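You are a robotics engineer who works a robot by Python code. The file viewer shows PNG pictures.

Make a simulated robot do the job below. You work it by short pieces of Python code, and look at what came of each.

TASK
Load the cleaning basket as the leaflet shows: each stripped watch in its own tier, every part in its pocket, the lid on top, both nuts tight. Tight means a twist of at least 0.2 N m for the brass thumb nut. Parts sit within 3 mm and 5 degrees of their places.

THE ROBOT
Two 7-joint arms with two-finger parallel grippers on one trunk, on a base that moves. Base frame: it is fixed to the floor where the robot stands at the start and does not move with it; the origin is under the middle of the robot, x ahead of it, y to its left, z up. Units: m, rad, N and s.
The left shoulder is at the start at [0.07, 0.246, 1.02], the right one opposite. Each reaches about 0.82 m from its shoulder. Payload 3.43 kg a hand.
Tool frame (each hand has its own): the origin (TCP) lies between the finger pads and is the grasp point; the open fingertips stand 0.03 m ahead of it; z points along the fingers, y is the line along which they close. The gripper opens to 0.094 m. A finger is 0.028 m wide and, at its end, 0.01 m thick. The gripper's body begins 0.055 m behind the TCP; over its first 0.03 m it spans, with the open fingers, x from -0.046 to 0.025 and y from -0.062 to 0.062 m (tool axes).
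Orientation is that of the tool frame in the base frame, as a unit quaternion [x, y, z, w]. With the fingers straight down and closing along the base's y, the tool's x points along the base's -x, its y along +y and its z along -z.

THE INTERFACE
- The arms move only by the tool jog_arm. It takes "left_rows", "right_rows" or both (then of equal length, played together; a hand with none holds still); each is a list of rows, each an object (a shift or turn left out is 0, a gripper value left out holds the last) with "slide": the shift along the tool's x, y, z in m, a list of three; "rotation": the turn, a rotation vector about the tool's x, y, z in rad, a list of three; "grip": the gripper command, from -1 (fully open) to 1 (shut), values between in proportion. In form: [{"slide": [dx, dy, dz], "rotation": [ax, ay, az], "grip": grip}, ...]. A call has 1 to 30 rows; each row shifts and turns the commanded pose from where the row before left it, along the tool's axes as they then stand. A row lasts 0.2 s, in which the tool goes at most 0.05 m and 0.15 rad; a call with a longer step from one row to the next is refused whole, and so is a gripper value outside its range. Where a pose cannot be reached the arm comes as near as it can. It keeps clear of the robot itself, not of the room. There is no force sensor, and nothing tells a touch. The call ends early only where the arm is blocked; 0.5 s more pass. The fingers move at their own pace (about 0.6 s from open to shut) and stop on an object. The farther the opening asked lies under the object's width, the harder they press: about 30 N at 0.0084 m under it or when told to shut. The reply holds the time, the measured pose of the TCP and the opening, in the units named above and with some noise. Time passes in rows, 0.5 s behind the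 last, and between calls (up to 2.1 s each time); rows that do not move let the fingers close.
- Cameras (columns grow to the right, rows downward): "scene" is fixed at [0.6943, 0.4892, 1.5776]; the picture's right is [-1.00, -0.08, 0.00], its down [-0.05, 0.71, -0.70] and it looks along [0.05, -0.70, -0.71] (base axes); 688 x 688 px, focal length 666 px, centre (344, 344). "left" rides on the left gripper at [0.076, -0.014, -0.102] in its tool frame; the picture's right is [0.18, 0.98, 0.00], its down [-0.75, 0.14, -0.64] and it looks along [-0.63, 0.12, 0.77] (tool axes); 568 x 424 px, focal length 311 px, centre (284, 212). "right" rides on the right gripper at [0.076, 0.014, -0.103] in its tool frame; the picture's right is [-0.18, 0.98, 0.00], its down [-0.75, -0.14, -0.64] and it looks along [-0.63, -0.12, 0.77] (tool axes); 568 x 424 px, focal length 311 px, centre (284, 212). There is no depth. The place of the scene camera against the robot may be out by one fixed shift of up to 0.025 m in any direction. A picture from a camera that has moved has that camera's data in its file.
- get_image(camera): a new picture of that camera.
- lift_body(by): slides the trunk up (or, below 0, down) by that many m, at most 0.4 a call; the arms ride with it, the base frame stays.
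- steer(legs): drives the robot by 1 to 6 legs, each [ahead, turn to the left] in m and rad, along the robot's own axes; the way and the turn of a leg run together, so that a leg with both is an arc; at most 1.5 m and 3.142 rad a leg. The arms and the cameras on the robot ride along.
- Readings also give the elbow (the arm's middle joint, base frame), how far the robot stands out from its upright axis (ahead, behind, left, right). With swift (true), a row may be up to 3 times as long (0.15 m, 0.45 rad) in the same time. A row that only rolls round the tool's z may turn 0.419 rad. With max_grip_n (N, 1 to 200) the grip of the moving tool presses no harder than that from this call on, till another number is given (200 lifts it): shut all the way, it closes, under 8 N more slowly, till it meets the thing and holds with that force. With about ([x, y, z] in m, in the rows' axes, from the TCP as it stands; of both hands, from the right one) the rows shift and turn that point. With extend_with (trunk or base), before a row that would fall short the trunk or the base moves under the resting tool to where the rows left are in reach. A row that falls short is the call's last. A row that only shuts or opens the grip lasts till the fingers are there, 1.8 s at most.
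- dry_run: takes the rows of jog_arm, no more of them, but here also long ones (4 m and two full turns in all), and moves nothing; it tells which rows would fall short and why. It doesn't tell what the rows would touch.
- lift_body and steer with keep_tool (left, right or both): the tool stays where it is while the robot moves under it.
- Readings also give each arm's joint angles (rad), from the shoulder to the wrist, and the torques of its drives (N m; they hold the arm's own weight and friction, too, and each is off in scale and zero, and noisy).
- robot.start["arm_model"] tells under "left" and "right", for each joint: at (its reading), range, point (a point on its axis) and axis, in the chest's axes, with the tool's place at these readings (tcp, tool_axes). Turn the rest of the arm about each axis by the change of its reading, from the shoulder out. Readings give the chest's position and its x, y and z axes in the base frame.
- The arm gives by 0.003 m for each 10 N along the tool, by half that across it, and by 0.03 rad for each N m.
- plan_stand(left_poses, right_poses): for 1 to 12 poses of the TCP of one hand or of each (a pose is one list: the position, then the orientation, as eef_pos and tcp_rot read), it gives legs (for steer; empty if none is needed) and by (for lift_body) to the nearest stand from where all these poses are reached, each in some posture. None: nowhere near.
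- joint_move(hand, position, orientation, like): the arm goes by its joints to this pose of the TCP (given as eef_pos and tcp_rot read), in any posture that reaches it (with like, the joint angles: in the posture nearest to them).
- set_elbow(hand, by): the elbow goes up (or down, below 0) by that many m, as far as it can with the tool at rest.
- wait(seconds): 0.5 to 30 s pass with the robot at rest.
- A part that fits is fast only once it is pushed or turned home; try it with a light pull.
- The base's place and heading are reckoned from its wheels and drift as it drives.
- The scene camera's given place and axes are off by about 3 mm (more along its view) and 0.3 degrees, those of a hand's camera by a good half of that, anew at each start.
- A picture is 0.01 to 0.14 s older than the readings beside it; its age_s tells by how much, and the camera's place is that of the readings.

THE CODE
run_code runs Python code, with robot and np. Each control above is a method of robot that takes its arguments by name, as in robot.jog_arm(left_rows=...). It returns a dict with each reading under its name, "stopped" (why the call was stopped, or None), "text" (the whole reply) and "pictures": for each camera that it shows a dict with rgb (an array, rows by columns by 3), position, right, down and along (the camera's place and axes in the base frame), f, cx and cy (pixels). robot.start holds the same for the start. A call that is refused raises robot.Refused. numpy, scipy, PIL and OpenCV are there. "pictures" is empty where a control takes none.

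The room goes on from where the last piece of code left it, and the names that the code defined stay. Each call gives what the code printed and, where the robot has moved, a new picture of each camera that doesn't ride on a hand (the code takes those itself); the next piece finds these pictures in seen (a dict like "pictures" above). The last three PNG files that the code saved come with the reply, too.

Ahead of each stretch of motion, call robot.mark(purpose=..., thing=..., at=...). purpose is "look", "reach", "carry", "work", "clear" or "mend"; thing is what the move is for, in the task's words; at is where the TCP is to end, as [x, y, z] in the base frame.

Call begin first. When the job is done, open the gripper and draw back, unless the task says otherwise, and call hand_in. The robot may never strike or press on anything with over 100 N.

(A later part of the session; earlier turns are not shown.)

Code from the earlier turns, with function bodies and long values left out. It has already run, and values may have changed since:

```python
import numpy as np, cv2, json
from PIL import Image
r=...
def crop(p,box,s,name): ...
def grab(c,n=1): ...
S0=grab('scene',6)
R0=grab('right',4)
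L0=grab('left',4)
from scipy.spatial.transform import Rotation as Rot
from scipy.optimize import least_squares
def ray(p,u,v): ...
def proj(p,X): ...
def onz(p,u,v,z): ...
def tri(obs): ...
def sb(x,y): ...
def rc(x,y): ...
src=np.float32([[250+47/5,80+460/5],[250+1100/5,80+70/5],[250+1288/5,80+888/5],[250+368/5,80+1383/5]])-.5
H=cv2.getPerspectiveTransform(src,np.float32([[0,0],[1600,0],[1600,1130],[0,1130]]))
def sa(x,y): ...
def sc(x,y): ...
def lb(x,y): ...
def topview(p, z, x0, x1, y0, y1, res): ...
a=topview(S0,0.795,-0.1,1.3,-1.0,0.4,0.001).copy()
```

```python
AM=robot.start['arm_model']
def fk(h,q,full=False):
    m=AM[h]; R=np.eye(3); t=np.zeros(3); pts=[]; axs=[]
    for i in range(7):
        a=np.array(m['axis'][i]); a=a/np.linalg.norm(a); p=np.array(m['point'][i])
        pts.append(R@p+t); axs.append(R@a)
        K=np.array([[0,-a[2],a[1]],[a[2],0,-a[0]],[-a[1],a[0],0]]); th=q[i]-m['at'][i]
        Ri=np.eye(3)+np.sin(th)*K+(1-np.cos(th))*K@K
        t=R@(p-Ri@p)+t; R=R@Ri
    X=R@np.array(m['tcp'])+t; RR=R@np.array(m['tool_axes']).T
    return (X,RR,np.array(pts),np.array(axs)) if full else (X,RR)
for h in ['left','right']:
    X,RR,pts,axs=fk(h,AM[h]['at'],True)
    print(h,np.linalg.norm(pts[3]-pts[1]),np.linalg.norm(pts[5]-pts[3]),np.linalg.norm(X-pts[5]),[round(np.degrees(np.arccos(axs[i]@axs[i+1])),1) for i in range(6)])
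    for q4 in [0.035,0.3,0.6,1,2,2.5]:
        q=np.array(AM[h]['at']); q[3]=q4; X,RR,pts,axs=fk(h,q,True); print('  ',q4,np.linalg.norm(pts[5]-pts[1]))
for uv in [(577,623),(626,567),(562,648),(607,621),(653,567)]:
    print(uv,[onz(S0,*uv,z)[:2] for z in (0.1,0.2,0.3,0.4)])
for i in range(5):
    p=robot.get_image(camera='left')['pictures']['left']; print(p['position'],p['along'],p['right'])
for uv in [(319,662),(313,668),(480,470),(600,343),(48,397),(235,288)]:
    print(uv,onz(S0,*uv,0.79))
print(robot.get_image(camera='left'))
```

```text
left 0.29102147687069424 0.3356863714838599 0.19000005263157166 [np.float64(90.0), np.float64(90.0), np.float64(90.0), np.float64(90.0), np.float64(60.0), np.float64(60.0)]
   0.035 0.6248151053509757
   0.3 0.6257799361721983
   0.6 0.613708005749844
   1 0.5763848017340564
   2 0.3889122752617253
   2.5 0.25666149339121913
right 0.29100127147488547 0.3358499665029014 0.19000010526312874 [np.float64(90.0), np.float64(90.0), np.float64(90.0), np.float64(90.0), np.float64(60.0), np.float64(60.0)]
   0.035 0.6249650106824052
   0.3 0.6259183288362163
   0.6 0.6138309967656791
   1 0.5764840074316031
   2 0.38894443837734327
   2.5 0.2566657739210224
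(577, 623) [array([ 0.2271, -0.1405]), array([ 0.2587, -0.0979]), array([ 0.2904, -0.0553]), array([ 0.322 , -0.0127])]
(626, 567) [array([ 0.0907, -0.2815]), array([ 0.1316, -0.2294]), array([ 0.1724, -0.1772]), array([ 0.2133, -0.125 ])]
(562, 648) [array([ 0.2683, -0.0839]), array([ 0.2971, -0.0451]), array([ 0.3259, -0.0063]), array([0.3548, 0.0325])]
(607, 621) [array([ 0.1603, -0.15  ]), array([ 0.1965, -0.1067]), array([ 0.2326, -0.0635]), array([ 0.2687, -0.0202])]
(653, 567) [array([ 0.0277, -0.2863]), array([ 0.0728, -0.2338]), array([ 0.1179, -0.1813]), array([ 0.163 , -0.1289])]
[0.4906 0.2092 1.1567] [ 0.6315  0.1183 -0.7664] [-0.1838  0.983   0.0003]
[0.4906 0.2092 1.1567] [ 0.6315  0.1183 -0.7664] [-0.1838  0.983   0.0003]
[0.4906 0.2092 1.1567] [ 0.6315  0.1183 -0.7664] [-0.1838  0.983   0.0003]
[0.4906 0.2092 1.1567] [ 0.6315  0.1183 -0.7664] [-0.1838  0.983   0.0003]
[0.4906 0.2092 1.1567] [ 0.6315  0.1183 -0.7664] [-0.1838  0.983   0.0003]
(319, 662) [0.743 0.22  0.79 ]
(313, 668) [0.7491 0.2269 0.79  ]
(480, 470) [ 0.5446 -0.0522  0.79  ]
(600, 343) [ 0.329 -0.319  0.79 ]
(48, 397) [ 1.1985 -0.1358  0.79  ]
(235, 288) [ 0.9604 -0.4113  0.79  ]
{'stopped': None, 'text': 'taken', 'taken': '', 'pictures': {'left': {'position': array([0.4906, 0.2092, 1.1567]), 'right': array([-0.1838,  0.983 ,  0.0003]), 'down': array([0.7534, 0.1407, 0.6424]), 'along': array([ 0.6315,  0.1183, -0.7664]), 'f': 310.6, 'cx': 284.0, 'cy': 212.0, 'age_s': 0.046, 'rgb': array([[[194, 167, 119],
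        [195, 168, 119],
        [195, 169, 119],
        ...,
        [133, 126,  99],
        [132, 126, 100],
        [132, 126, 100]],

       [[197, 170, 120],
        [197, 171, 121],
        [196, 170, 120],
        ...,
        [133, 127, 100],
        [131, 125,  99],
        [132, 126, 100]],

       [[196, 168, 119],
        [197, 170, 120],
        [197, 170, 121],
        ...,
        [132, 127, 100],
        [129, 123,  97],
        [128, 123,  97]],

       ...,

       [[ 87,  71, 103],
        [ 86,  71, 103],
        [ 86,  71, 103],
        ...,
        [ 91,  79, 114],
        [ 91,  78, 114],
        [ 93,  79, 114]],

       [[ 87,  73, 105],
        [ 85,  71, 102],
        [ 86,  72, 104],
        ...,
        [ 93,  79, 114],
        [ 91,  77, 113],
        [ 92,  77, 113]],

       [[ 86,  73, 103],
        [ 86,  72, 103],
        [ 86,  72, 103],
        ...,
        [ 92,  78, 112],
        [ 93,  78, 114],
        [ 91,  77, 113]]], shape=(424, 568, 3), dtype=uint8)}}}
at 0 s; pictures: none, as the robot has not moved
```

```python
def Rdown(yaw):
    # yaw 0: tool x=-X, y=+Y
    c,s=np.cos(yaw),np.sin(yaw)
    return np.array([[c,-s,0],[s,c,0],[0,0,1.]])@np.diag([-1.,1,-1])
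def pose(x,y,z,yaw): return [x,y,z]+list(Rot.from_matrix(Rdown(yaw)).as_quat())
TH=np.radians(-36.5)
def al(x,y): return np.array([x*np.cos(TH)+y*np.sin(TH),-x*np.sin(TH)+y*np.cos(TH)])
def xy(a,l): return np.array([a*np.cos(TH)-l*np.sin(TH),a*np.sin(TH)+l*np.cos(TH)])
def tryplan(**k):
    try:
        r=robot.plan_stand(**k)
    except robot.Refused as e: print('ref',e); return
    print(r['text'])
    legs=r.get('legs')
    if legs:
        x=y=th=0
        for d,t in legs:
            if abs(t)<1e-6: x+=d*np.cos(th); y+=d*np.sin(th)
            else: x+=d/t*(np.sin(th+t)-np.sin(th)); y-=d/t*(np.cos(th+t)-np.cos(th))
            th+=t
        print('  ->',x,y,th,'a,l',al(x,y),'rel',np.degrees(th-TH))
y90=TH-np.pi/2
far=[pose(1.08,-0.115,0.84,y90),pose(0.94,-0.30,0.84,y90)]
near=[pose(0.70,0.0,0.86,y90),pose(0.70,0.0,0.92,y90),pose(0.69,0.03,0.88,y90),pose(0.68,-0.03,0.88,y90)]
tryplan(left_poses=far)
tryplan(left_poses=far+near)
tryplan(right_poses=far+near)
tryplan(left_poses=far+near,right_poses=[pose(0.32,-0.54,0.84,0),pose(0.70,0.0,0.92,0)])
```

```text
legs: [[0.0, -0.321], [0.4743, 0.0], [0.0, -0.202]]
by: 0.0
  -> 0.45007293479050736 -0.1496490673845305 -0.523 a,l [0.4508 0.1474] rel 6.534307314657944
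legs: [[0.0, -0.464], [0.3354, 0.0], [0.0, -1.107]]
by: 0.2
  -> 0.299938004193168 -0.15010114470122837 -1.571 a,l [0.3304 0.0578] rel -53.51166961505233
legs: [[0.45, 0.0]]
by: 0.0
  -> 0.45 0.0 0.0 a,l [0.3617 0.2677] rel 36.5
legs: None
by: None
at 0 s; pictures: scene
```

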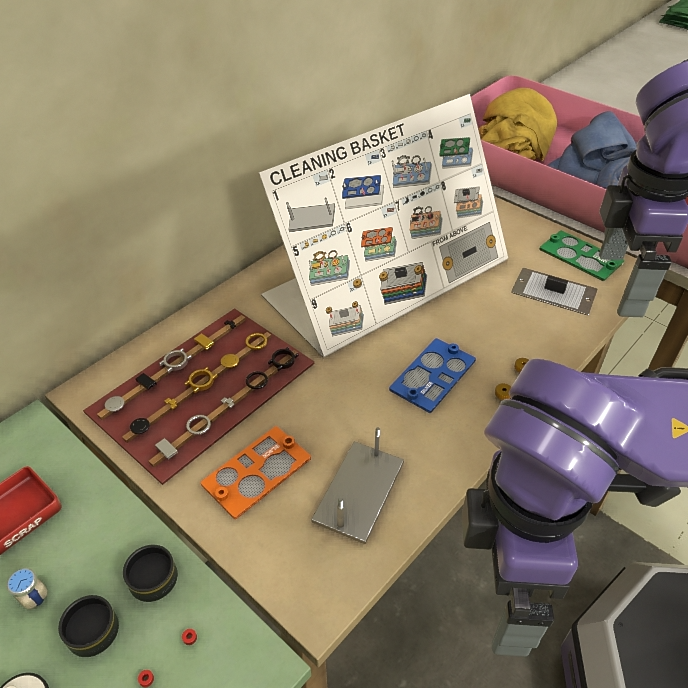

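```python
for uv in [(255,45),(250,50),(272,64),(262,66)]:
    X=onz(L0,*uv,0); print('legfoot',X,al(*X[:2]))
X=onz(R0,1333/3.5,280/3.5,0); print('legfoot R',X,al(*X[:2]))
X=onz(S0,594,514,0); print('right leg',X,al(*X[:2]))
# leaflet rectangle from scene
uvs=np.array([[250+47/5,80+460/5],[250+1100/5,80+70/5],[250+1288/5,80+888/5],[250+368/5,80+1383/5]])
B0=onz(S0,*uvs[3],0.79);B1=onz(S0,*uvs[2],0.79)
def f(v): return np.r_[proj(S0,B0+v)-uvs[0],proj(S0,B1+v)-uvs[1],1000*v@(B1-B0)]
v=least_squares(f,[0.05,-0.05,0.25]); print(v.fun)
for X in [B0,B1,B0+v.x,B1+v.x]: print(X,al(*X[:2]))
def ik(h,X,R,q0,it=200):
    q=np.array(q0,float); lo,hi=np.array(AM[h]['range']).T
    for i in range(it):
        x,r,pts,axs=fk(h,q,True)
        e=np.r_[X-x,0.3*Rot.from_matrix(R@r.T).as_rotvec()]
        if np.linalg.norm(e)<1e-4: break
        J=np.vstack([np.cross(axs,x-pts).T,0.3*axs.T])
        dq=J.T@np.linalg.solve(J@J.T+1e-4*np.eye(6),e)
        dq*=min(1,0.2/np.abs(dq).max())
        q=np.clip(q+dq,lo,hi)
    return q,np.linalg.norm(e)
def rows_between(p0,R0_,p1,R1):
    return dict(slide=list(R0_.T@(p1-p0)),rotation=list(Rot.from_matrix(R0_.T@R1).as_rotvec()))
st=robot.start
def dry_rel(h,pts):
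    p=np.array(st[h+'_eef_pos']); R=Rot.from_quat(st[h+'_tcp_rot']).as_matrix(); rows=[]
    for X,yaw in pts:
        X=np.array(X); R1=Rdown(yaw); rows.append(rows_between(p,R,X,R1)); p,R=X,R1
    r=robot.dry_run(**{h+'_rows':rows}); print(r['text']); return r
ac,lc,dz=0.23,0.24,0.15
def rel(a,l,z): return [a-ac,l-lc,z-dz]
r=dry_rel('right',[(rel(0.62,0.176,0.93),np.pi/2),(rel(0.62,0.176,0.83),np.pi/2),(rel(0.62,0.176,0.92),np.pi/2),(rel(0.577,0.414,0.92),np.pi/2+.3),(rel(0.577,0.414,0.84),np.pi/2+.3)])
r=dry_rel('right',[(rel(0.62,0.176,0.93),-np.pi/2),(rel(0.62,0.176,0.83),-np.pi/2),(rel(0.62,0.176,0.92),-np.pi/2),(rel(0.577,0.414,0.92),-np.pi/2+.3),(rel(0.577,0.414,0.84),-np.pi/2+.3)])
r=dry_rel('left',[(rel(0.82,0.45,0.93),-np.pi/2),(rel(0.82,0.45,0.84),-np.pi/2),(rel(0.82,0.45,0.89),-np.pi/2),(rel(0.56,0.43,0.89),-np.pi/2+.3),(rel(0.56,0.43,0.84),-np.pi/2+.3)])
print(r.keys())
```

```text
legfoot [0.744  0.1581 0.    ] [0.504  0.5696]
legfoot [0.7622 0.1434 0.    ] [0.5274 0.5686]
legfoot [0.7922 0.2235 0.    ] [0.5038 0.6509]
legfoot [ 0.805   0.1903 -0.    ] [0.5339 0.6318]
legfoot R [0.7446 0.1552 0.    ] [0.5062 0.5676]
right leg [ 0.1019 -0.4788  0.    ] [ 0.3667 -0.3243]
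[ 0.0316  0.4798 -0.098  -0.5364  0.1005]
[ 0.784  -0.2532  0.79  ] [0.7808 0.2628]
[ 0.4602 -0.5381  0.79  ] [ 0.69   -0.1588]
[ 0.8843 -0.3676  1.0558] [0.9295 0.2305]
[ 0.5605 -0.6525  1.0558] [ 0.8386 -0.1911]
right hand would fall short: row 1, 2, 3, 4, 5 (row 1: joint 7 at its end (1 is at the shoulder); short by 0.232 m and 1.152 rad; another posture of the arm reaches the last pose; with extend_with the robot looks for a place from which the rows are in reach)
every row is in reach
every row is in reach
dict_keys(['stopped', 'text', 'every row is in reach', 'pictures'])
at 0 s; pictures: scene
```

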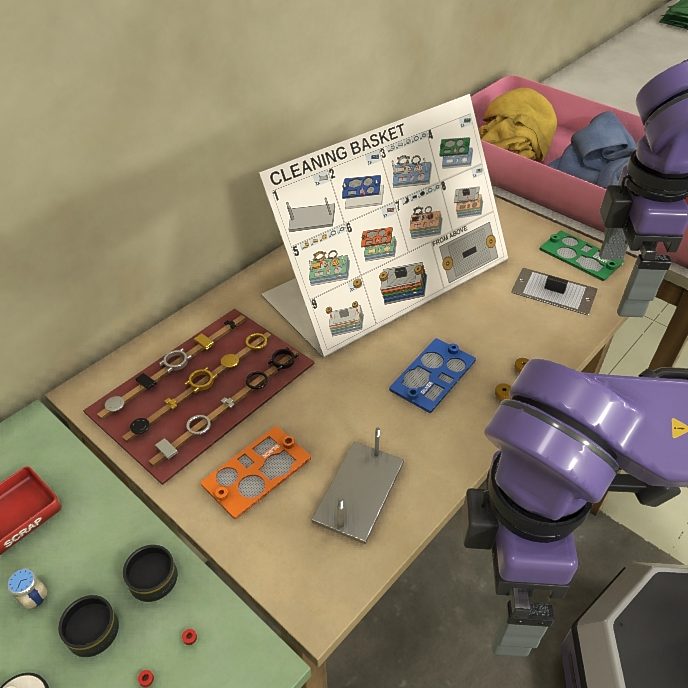

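```python
def integ(legs,x=0,y=0,th=0):
    for d,t in legs:
        if abs(t)<1e-6: x+=d*np.cos(th); y+=d*np.sin(th)
        else: x+=d/t*(np.sin(th+t)-np.sin(th)); y-=d/t*(np.cos(th+t)-np.cos(th))
        th+=t
    return np.array([x,y,th])
goal=xy(0.23,0.23)
s=least_squares(lambda v: integ([[v[0],v[1]],[0.05,TH-v[1]]])[:2]-goal,[0.25,0.3]).x
legs=[[float(s[0]),float(s[1])],[0.05,float(TH-s[1])]]; print(legs,goal)
robot.mark(purpose='reach',thing='blue tier',at=[0.605,-0.225,0.83])
r=robot.steer(legs=legs); print(r['text'])
S1=grab('scene'); R1=grab('right'); L1=grab('left')
r=robot.lift_body(by=0.15); print(r['text'])
S2=grab('scene'); R2=grab('right'); L2=grab('left')
crop(R1,(0,0,568,424),2,'a.png'); crop(L1,(0,0,568,424),2,'b.png'); crop(S1,(0,0,688,688),1.5,'c.png')
```

```text
[[0.2812627836305758, 0.388850083742488], [0.05, -1.0258952607204184]] [0.3217 0.0481]
time: 4.7
left_eef_pos: [0.9157, -0.1013, 1.0533]
left_tcp_rot: [0.307, 0.952, 0.0, 0.0]
left_width: 0.0942
left_joint angles: [2.651, 0.038, 0.119, 1.229, 0.435, -1.717, 0.625]
left_joint torques: [16.02, 0.03, 0.62, -7.5, 0.11, 0.08, -0.01]
left_elbow: [0.6653, 0.1211, 1.2626]
right_eef_pos: [0.5656, -0.3011, 1.0884]
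right_tcp_rot: [0.308, 0.951, 0.0, 0.0]
right_width: 0.0938
right_joint angles: [2.672, 0.667, 1.059, 1.822, 1.738, 2.023, -2.852]
right_joint torques: [15.42, -1.76, 3.7, -5.09, 0.06, 0.04, 0.06]
right_elbow: [0.2418, -0.3887, 1.2316]
trunk travel left (down, up): [-0.6, 0.24]
robot x, y, heading: [0.3246, 0.0489, -0.629]
stands out: [0.625, 0.272, 0.309, 0.481]
chest position: [0.326, 0.0485, 1.0195]
chest axes: [[0.8107, -0.5855, -0.0002], [0.5855, 0.8107, -0.0004], [0.0004, 0.0002, 1.0]]
time: 7.2
left_eef_pos: [0.916, -0.1014, 1.2033]
left_tcp_rot: [0.307, 0.952, 0.0, 0.0]
left_width: 0.0942
left_joint angles: [2.651, 0.038, 0.119, 1.23, 0.433, -1.714, 0.625]
left_joint torques: [16.14, -0.08, 0.92, -7.23, 0.03, -0.1, 0.04]
left_elbow: [0.6597, 0.1191, 1.4112]
right_eef_pos: [0.5664, -0.3011, 1.2387]
right_tcp_rot: [0.308, 0.951, 0.0, 0.0]
right_width: 0.0938
right_joint angles: [2.672, 0.667, 1.059, 1.824, 1.738, 2.021, -2.85]
right_joint torques: [16.6, -0.59, 4.06, -4.75, 0.1, -0.05, 0.11]
right_elbow: [0.2471, -0.3913, 1.38]
trunk travel left (down, up): [-0.75, 0.09]
robot x, y, heading: [0.3246, 0.0489, -0.629]
stands out: [0.625, 0.272, 0.309, 0.481]
chest position: [0.3268, 0.0483, 1.1702]
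chest axes: [[0.8112, -0.5848, -0.0004], [0.5848, 0.8112, 0.0001], [0.0003, -0.0003, 1.0]]
at 7 s; pictures: scene, a.png, b.png, c.png
```

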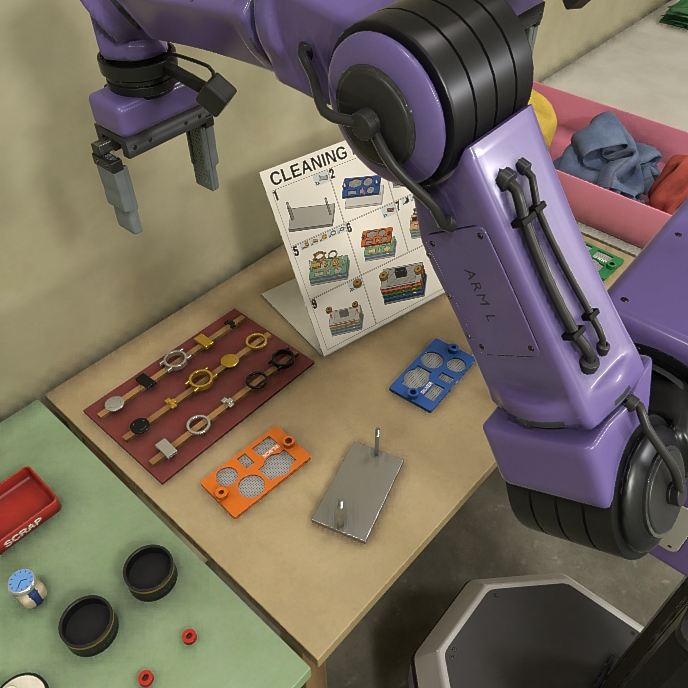

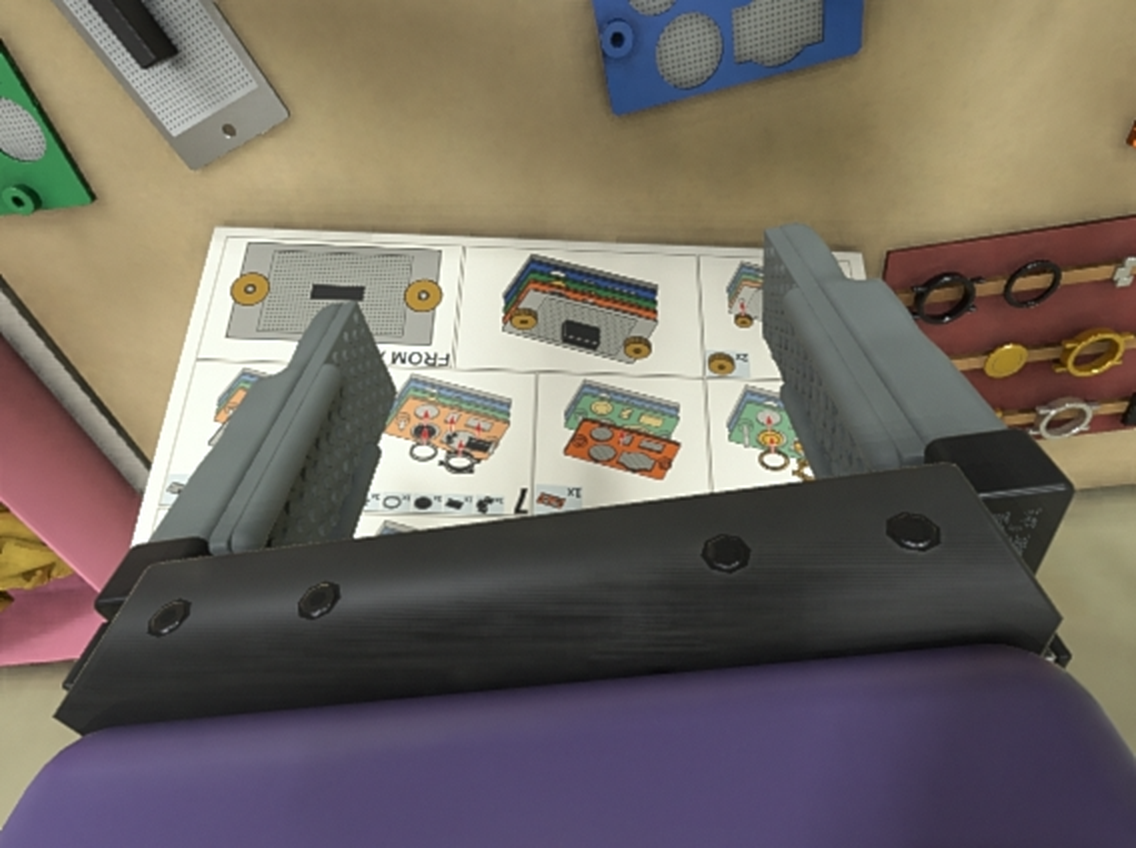

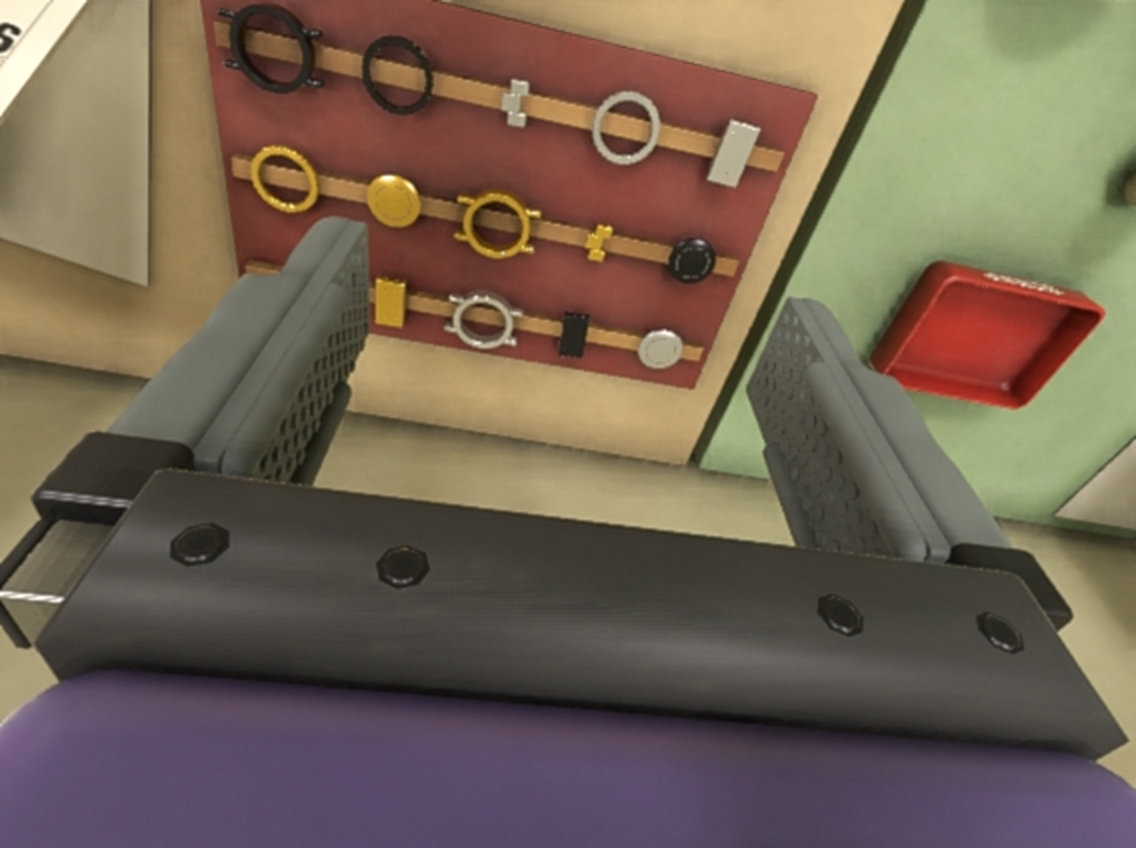

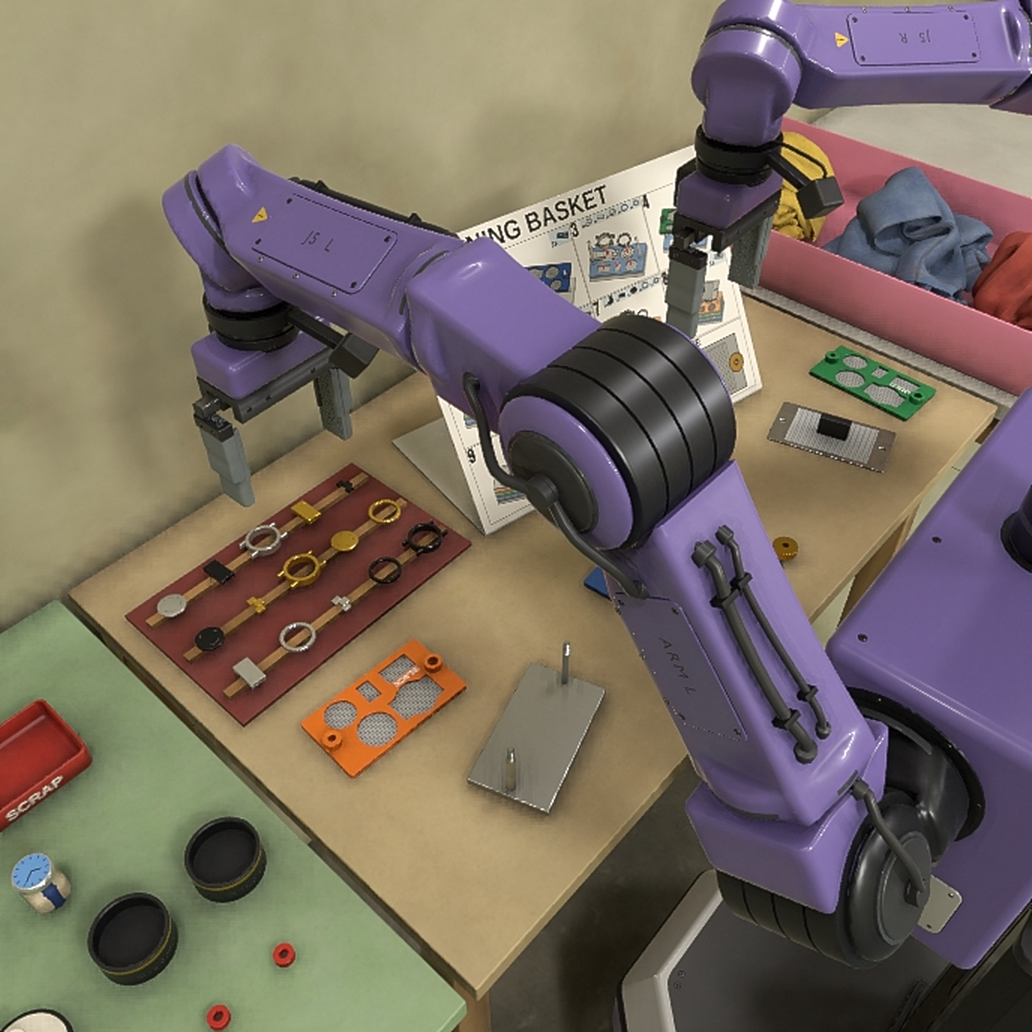

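```python
im=crop(R1,(175,170,415,270),6.5,'a.png'); im.rotate(180).save('a.png')
crop(L1,(95,0,410,200),5,'b.png')
im=crop(R2,(0,0,568,424),2.6,'c.png'); im.rotate(180).save('c.png')
for p in (L1,L2,R1,R2): print({k:v for k,v in p.items() if k!='rgb'})
```

```text
{'position': array([ 0.8464, -0.0671,  1.1559]), 'right': array([0.4259, 0.9047, 0.0002]), 'down': array([ 0.6944, -0.327 ,  0.641 ]), 'along': array([ 0.58  , -0.2728, -0.7675]), 'f': 310.6, 'cx': 284.0, 'cy': 212.0, 'age_s': 0.03}
{'position': array([ 0.8466, -0.0691,  1.3063]), 'right': array([ 0.4255,  0.9049, -0.0008]), 'down': array([ 0.6949, -0.3263,  0.6408]), 'along': array([ 0.5797, -0.2732, -0.7676]), 'f': 310.6, 'cx': 284.0, 'cy': 212.0, 'age_s': 0.04}
{'position': array([ 0.5111, -0.2453,  1.1916]), 'right': array([0.7256, 0.6881, 0.0008]), 'down': array([ 0.5268, -0.5562,  0.6427]), 'along': array([ 0.4427, -0.466 , -0.766 ]), 'f': 310.6, 'cx': 284.0, 'cy': 212.0, 'age_s': 0.027}
{'position': array([ 0.5113, -0.2471,  1.3415]), 'right': array([0.7257, 0.688 , 0.0005]), 'down': array([ 0.5285, -0.558 ,  0.6399]), 'along': array([ 0.4404, -0.4641, -0.7685]), 'f': 310.6, 'cx': 284.0, 'cy': 212.0, 'age_s': 0.038}
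at 7 s; pictures: a.png, b.png, c.png
```

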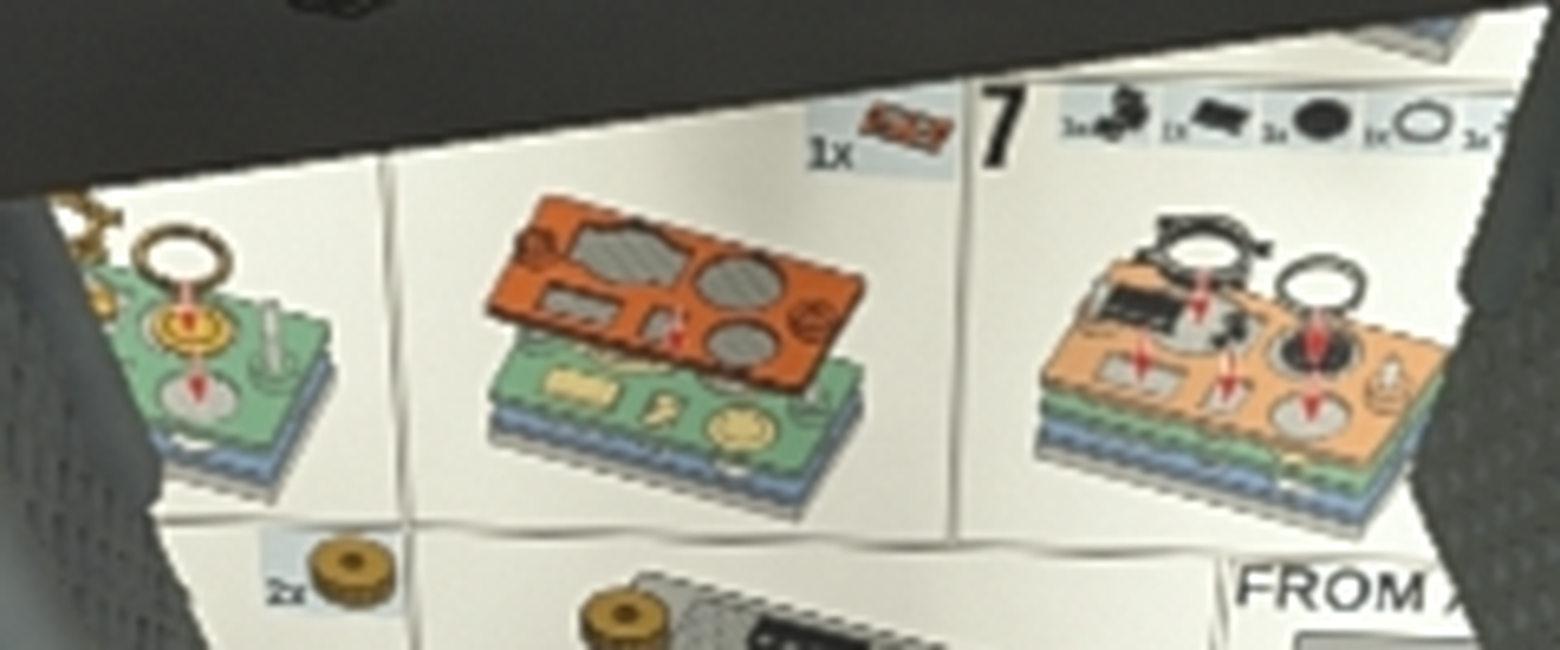

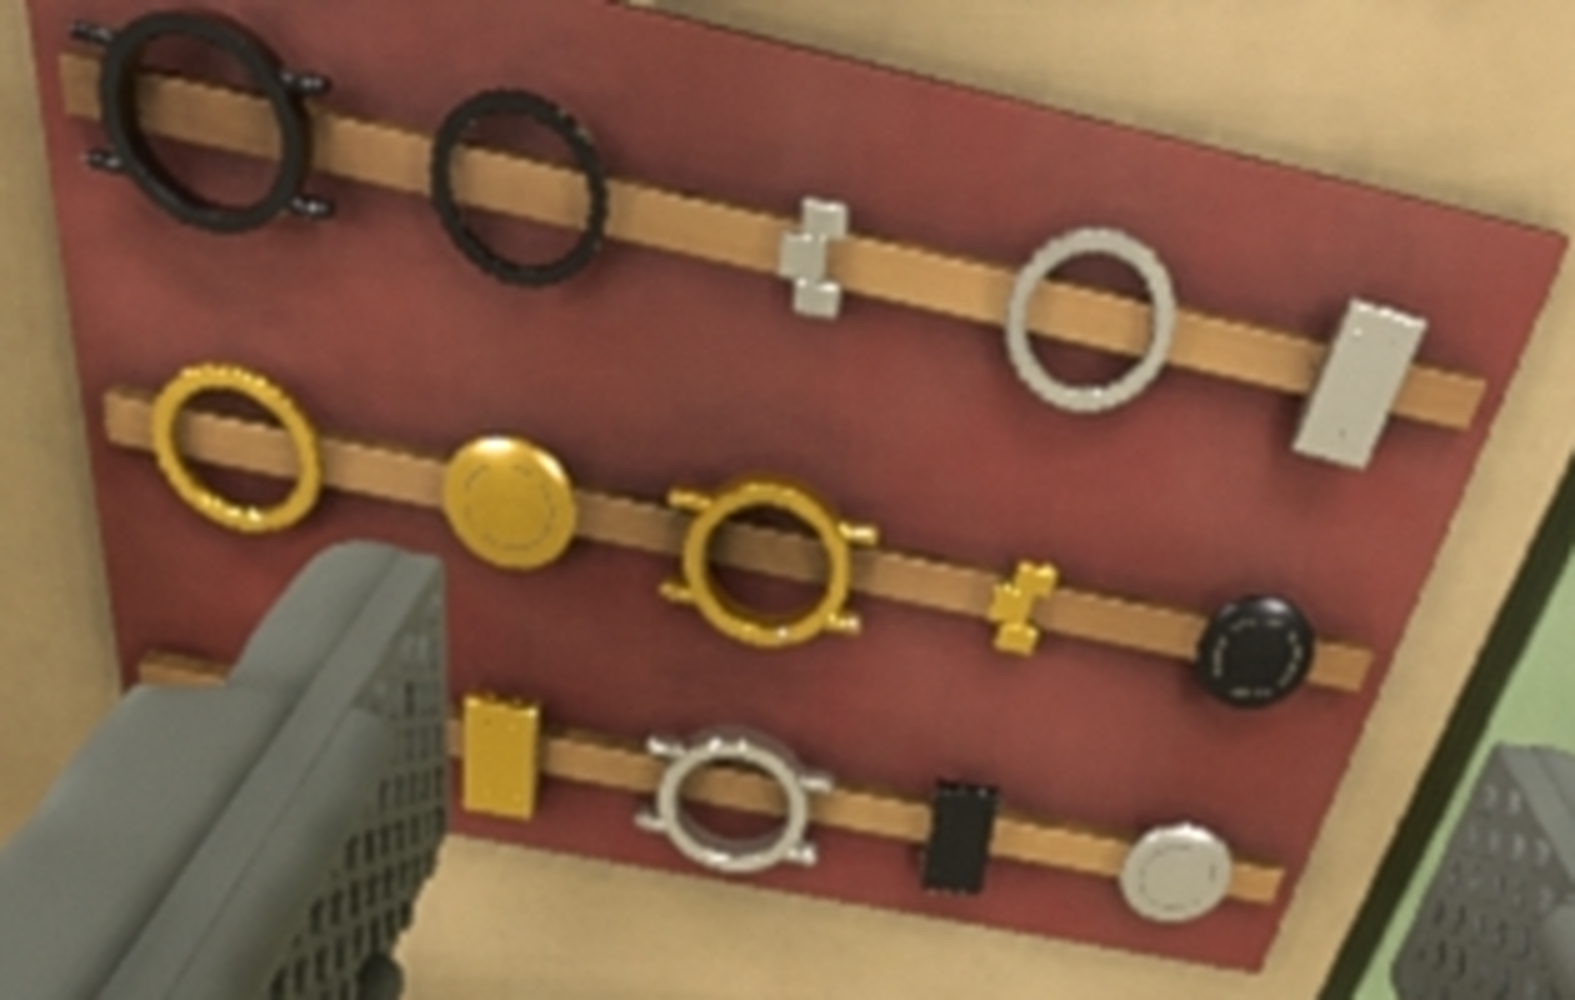

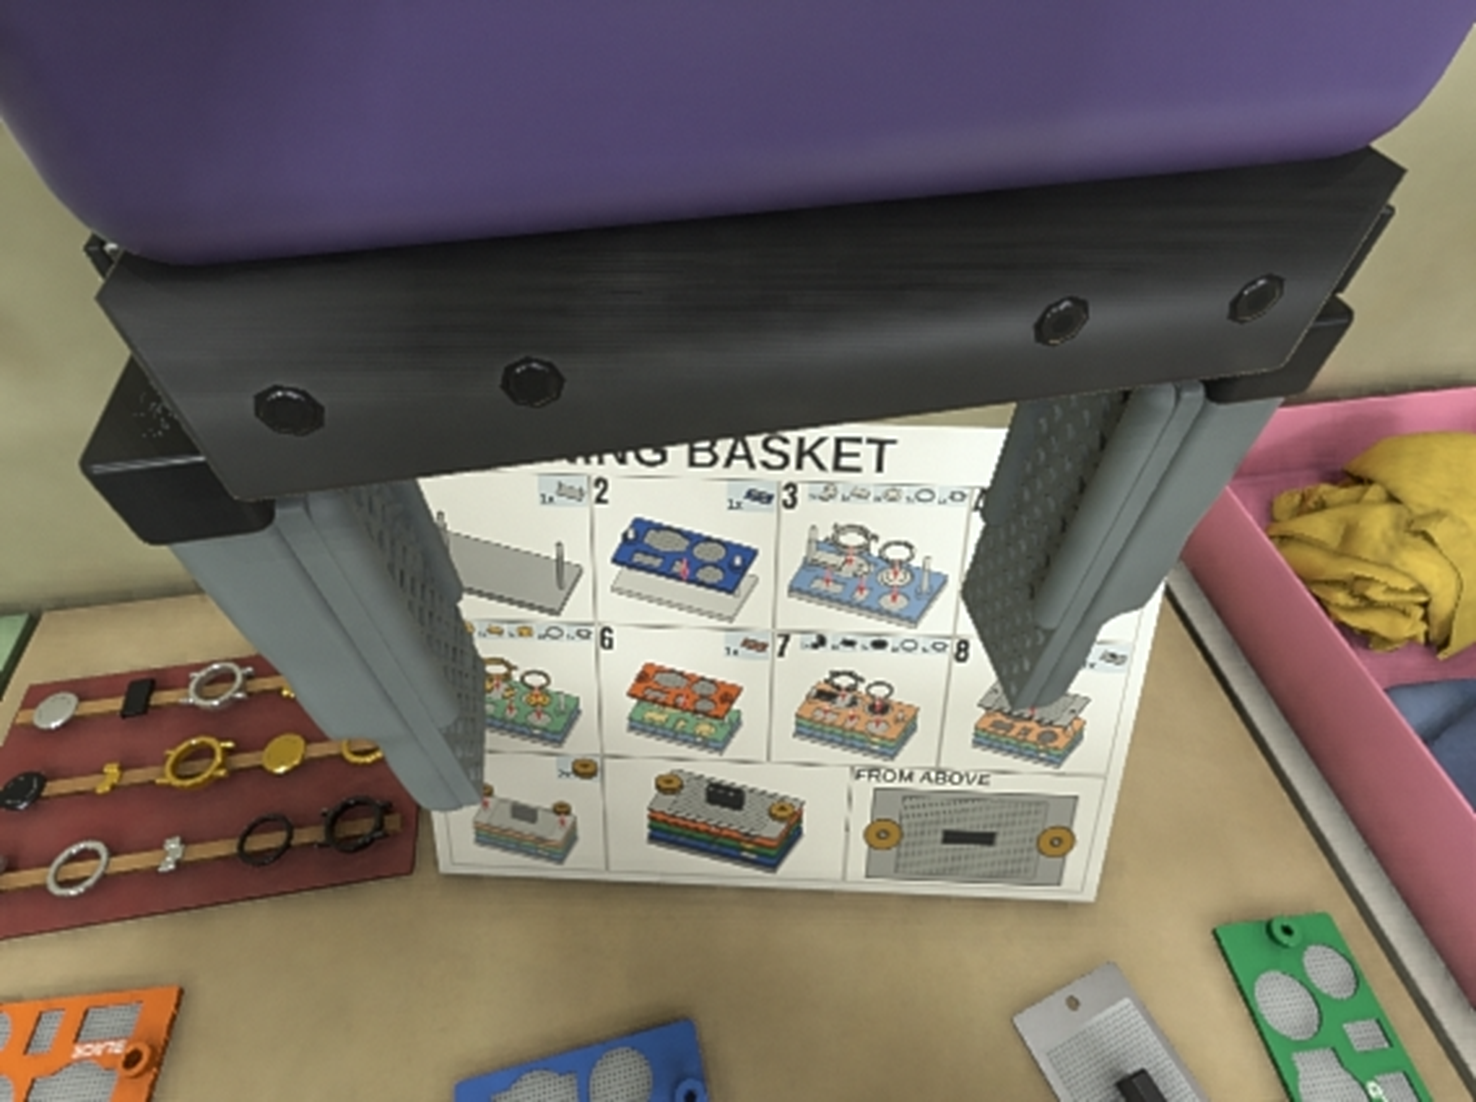

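```python
print(repr(r['left_eef_pos']),repr(r['left_tcp_rot']),repr(r['left_width']))
LAST=r
TH=-0.6245
RW=Rot.from_euler('z',-TH).as_matrix()   # base -> work frame (a,l,z)
def toW(X): return RW@np.asarray(X,float)
def toB(X): return [float(v) for v in RW.T@np.asarray(X,float)]
def rd(r,h): return toW(r[h+'_eef_pos']), RW@Rot.from_quat(r[h+'_tcp_rot']).as_matrix()
def yawof(R): return np.arctan2(-R[1,0]-R[0,1],-R[0,0]+R[1,1])
def tiltof(R): return np.degrees(R[:2,2])
CMD={}
for h in ('left','right'):
    p,R=rd(r,h); CMD[h]=dict(p=p,yaw=yawof(R),T=np.zeros(3)); print(h,p,np.degrees(yawof(R)),tiltof(R))
def Rof(yaw,T): return Rot.from_rotvec(T).as_matrix()@Rdown(yaw)
def vec(h): return np.r_[CMD[h]['p'],CMD[h]['yaw'],CMD[h]['T']]
def dense(v0,wps,blend):
    V=[np.array(v0,float)]
    for w in wps:
        w=np.array(w,float); V.append(np.r_[w,V[-1][len(w):]])
    out=[V[0]]
    def seg(a,b): return [a+(b-a)*t for t in np.linspace(0,1,40)[1:]]
    for i in range(1,len(V)-1):
        d0=np.linalg.norm((V[i]-V[i-1])[:3])+1e-9; d1=np.linalg.norm((V[i+1]-V[i])[:3])+1e-9
        bl=blend[i-1] if np.ndim(blend) else blend
        A=V[i]+(V[i-1]-V[i])*min(.5 if i>1 else .8,bl/d0); B=V[i]+(V[i+1]-V[i])*min(.5 if i<len(V)-2 else .8,bl/d1)
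        out+=seg(out[-1],A)
        out+=[(1-t)**2*A+2*t*(1-t)*V[i]+t*t*B for t in np.linspace(0,1,40)[1:]]
    out+=seg(out[-1],V[-1])
    return np.array(out)
def timed(D,vmax=0.046,wmax=0.14,acc=0.35,n=None,vend=None):
    d=np.diff(D,axis=0)
    ds=np.maximum(np.linalg.norm(d[:,:3],axis=1)/vmax,(np.abs(d[:,3])+np.linalg.norm(d[:,4:],axis=1))/wmax)+1e-9
    s=np.r_[0,np.cumsum(ds)]; L=s[-1]
    ss=np.linspace(0,L,2001); m=(ss[1:]+ss[:-1])/2
    ad=acc if vend is None else vend
    v=np.minimum(1,np.minimum(np.sqrt(2*acc*m),np.sqrt(2*ad*(L-m))))
    t=np.r_[0,np.cumsum(np.diff(ss)/v)]
    N=max(1,int(np.ceil(t[-1]))) if n is None else n
    sk=np.interp(np.linspace(0,t[-1],N+1),t,ss)
    return np.stack([np.interp(sk,s,D[:,j]) for j in range(D.shape[1])],1)
def torows(K,grip=None):
    rows=[]
    for i in range(len(K)-1):
        Ra,Rb=Rof(K[i,3],K[i,4:]),Rof(K[i+1,3],K[i+1,4:])
        row=dict(slide=[float(v) for v in Ra.T@(K[i+1,:3]-K[i,:3])],rotation=[float(v) for v in Rot.from_matrix(Ra.T@Rb).as_rotvec()])
        if grip is not None:
            g=grip(i,len(K)-1) if callable(grip) else grip
            if g is not None: row['grip']=float(g)
        rows.append(row)
    return rows
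def G(w): return float(np.clip(1-2*w/0.094,-1,1))
LOG=[]
def report(r,hs):
    for h in hs:
        p,R=rd(r,h); c=CMD[h]
        e=Rot.from_matrix(R@Rof(c['yaw'],c['T']).T).as_rotvec()
        print(f"{h} t={r['time']} pos {p} err(mm) {np.round((p-c['p'])*1000,1)} roterr(deg) {np.round(np.degrees(e),2)} w {r[h+'_width']} q {np.round(r[h+'_joint angles'],2)} chest z {r['chest position'][2]}")
    if r['stopped']: print('STOPPED',r['stopped'])
def go(left=None,right=None,lg=None,rg=None,blend=0.04,dry=False,extra={},quiet=False,**tk):
    global LAST
    W={h:w for h,w in (('left',left),('right',right)) if w is not None}
    Ds={h:dense(vec(h),w,blend) for h,w in W.items()}
    n=max(len(timed(D,**tk))-1 for D in Ds.values())
    Ks={h:timed(D,n=n,**tk) for h,D in Ds.items()}
    rows={h+'_rows':torows(K,lg if h=='left' else rg) for h,K in Ks.items()}
    if dry:
        if n>30:
            rows={h+'_rows':torows(timed(D,n=30,**tk)) for h,D in Ds.items()}
        r=robot.dry_run(**rows); print(n,'rows:',r['text']); return r
    for k in range(0,n,30):
        r=robot.jog_arm(**{a:b[k:k+30] for a,b in rows.items()},**extra); LAST=r
        if r['stopped'] or 'short' in r['text']: print(r['text']); 
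        if r['stopped']: raise RuntimeError('stopped')
    for h,K in Ks.items(): CMD[h]=dict(p=K[-1,:3].copy(),yaw=K[-1,3],T=K[-1,4:].copy())
    LOG.append((r,{h:vec(h) for h in CMD}))
    if not quiet: print(n,'rows'); report(r,W)
    return r
STAND=[1]
IM={}
def shot(name,c):
    p=grab(c); p['cam']=c; p['stand']=STAND[0]; p['read']=LAST
    if c!='scene':
        p['tp'],p['tR']=rd(LAST,c); p['cmd']=vec(c); p['w']=LAST[c+'_width']
    IM[name]=p; return p
def mark(purpose,thing,X): robot.mark(purpose=purpose,thing=thing,at=toB(X[:3]))
d=np.radians
for n_,X in dict(base=[0.70,0.005,0],blue=[0.60,-0.215,0],green=[0.315,-0.54,0]).items(): print(n_,toW(X))
go(left=[[0.60,0.455,0.94,d(-74)],[0.62,0.17,0.90,d(-86)],[0.62,0.17,0.83],[0.62,0.17,0.90],[0.57,0.414,0.905,d(-74)],[0.57,0.414,0.835]],right=[[0.53,-0.25,1.06,d(-184)]]*1,dry=True,blend=0.005)
go(left=[[0.60,0.455,0.94,d(-74)]],right=[[0.53,-0.25,1.06,d(-184)]],dry=True)
for z in (.2,.3): print(toW(onz(S2,603,680,z)))
```

```text
[0.916, -0.1014, 1.2033] [0.307, 0.952, 0.0, 0.0] 0.0942
left [0.8024 0.4533 1.2033] 0.03437217543995668 [0. 0.]
right [0.6355 0.0869 1.2387] -0.10991179525838098 [0. 0.]
base [0.565  0.4133 0.    ]
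blue [0.6125 0.1764 0.    ]
green [ 0.5713 -0.2539  0.    ]
28 rows: every row is in reach
26 rows: every row is in reach
[0.1784 0.1408 0.2   ]
[0.1856 0.1889 0.3   ]
at 7 s; pictures: scene
```

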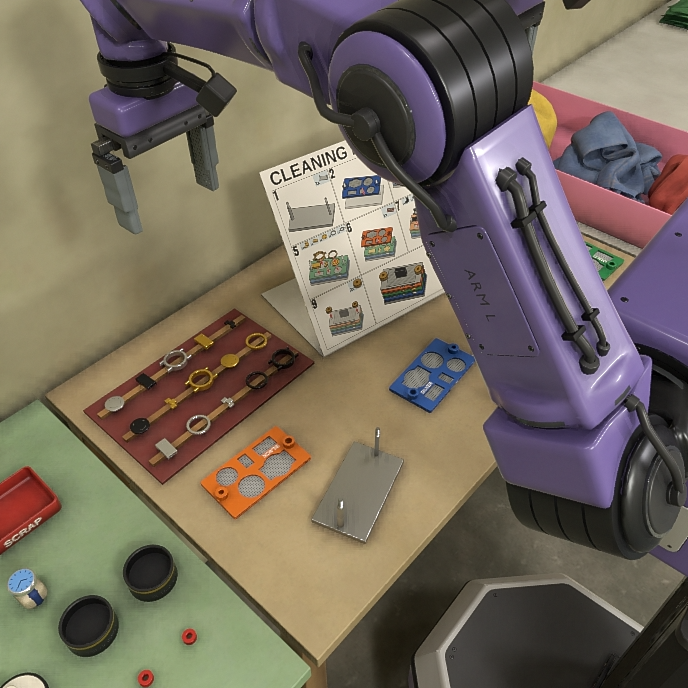

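```python
def reg(name,p,c,stand,pos=None,q=None):
    p['cam']=c; p['stand']=stand
    if pos is not None: p['tp']=toW(pos); p['tR']=RW@Rot.from_quat(q).as_matrix(); p['w']=0.094
    IM[name]=p
reg('S0',S0,'scene',0)
reg('L0',L0,'left',0,st['left_eef_pos'],st['left_tcp_rot']); reg('R0',R0,'right',0,st['right_eef_pos'],st['right_tcp_rot'])
reg('L1',L1,'left',1,[0.9157,-0.1013,1.0533],[0.307,0.952,0,0]); reg('R1',R1,'right',1,[0.5656,-0.3011,1.0884],[0.308,0.951,0,0])
reg('L2',L2,'left',1,[0.916,-0.1014,1.2033],[0.307,0.952,0,0]); reg('R2',R2,'right',1,[0.5664,-0.3011,1.2387],[0.308,0.951,0,0])
mark('reach','blue tier',[0.612,0.176,0.83])
r=go(left=[[0.595,0.452,0.945,d(-74)]],right=[[0.53,-0.25,1.04,d(-184)]])
L3=shot('L3','left'); R3=shot('R3','right')
crop(L3,(0,0,568,424),2.6,'a.png'); crop(R3,(0,0,568,424),2.6,'b.png')
```

```text
26 rows
left t=12.8 pos [0.5957 0.4511 0.9443] err(mm) [ 0.7 -0.9 -0.7] roterr(deg) [ 0.11 -0.04 -0.33] w 0.0942 q [ 2.74  0.28  0.16  2.37 -0.55 -0.58 -0.47] chest z 1.17
right t=12.8 pos [ 0.5293 -0.2523  1.0414] err(mm) [-0.7 -2.3  1.4] roterr(deg) [ 0.06 -0.22 -0.1 ] w 0.0938 q [ 2.16  2.05  1.33  2.23  0.5   2.57 -0.76] chest z 1.17
at 13 s; pictures: scene, a.png, b.png
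```

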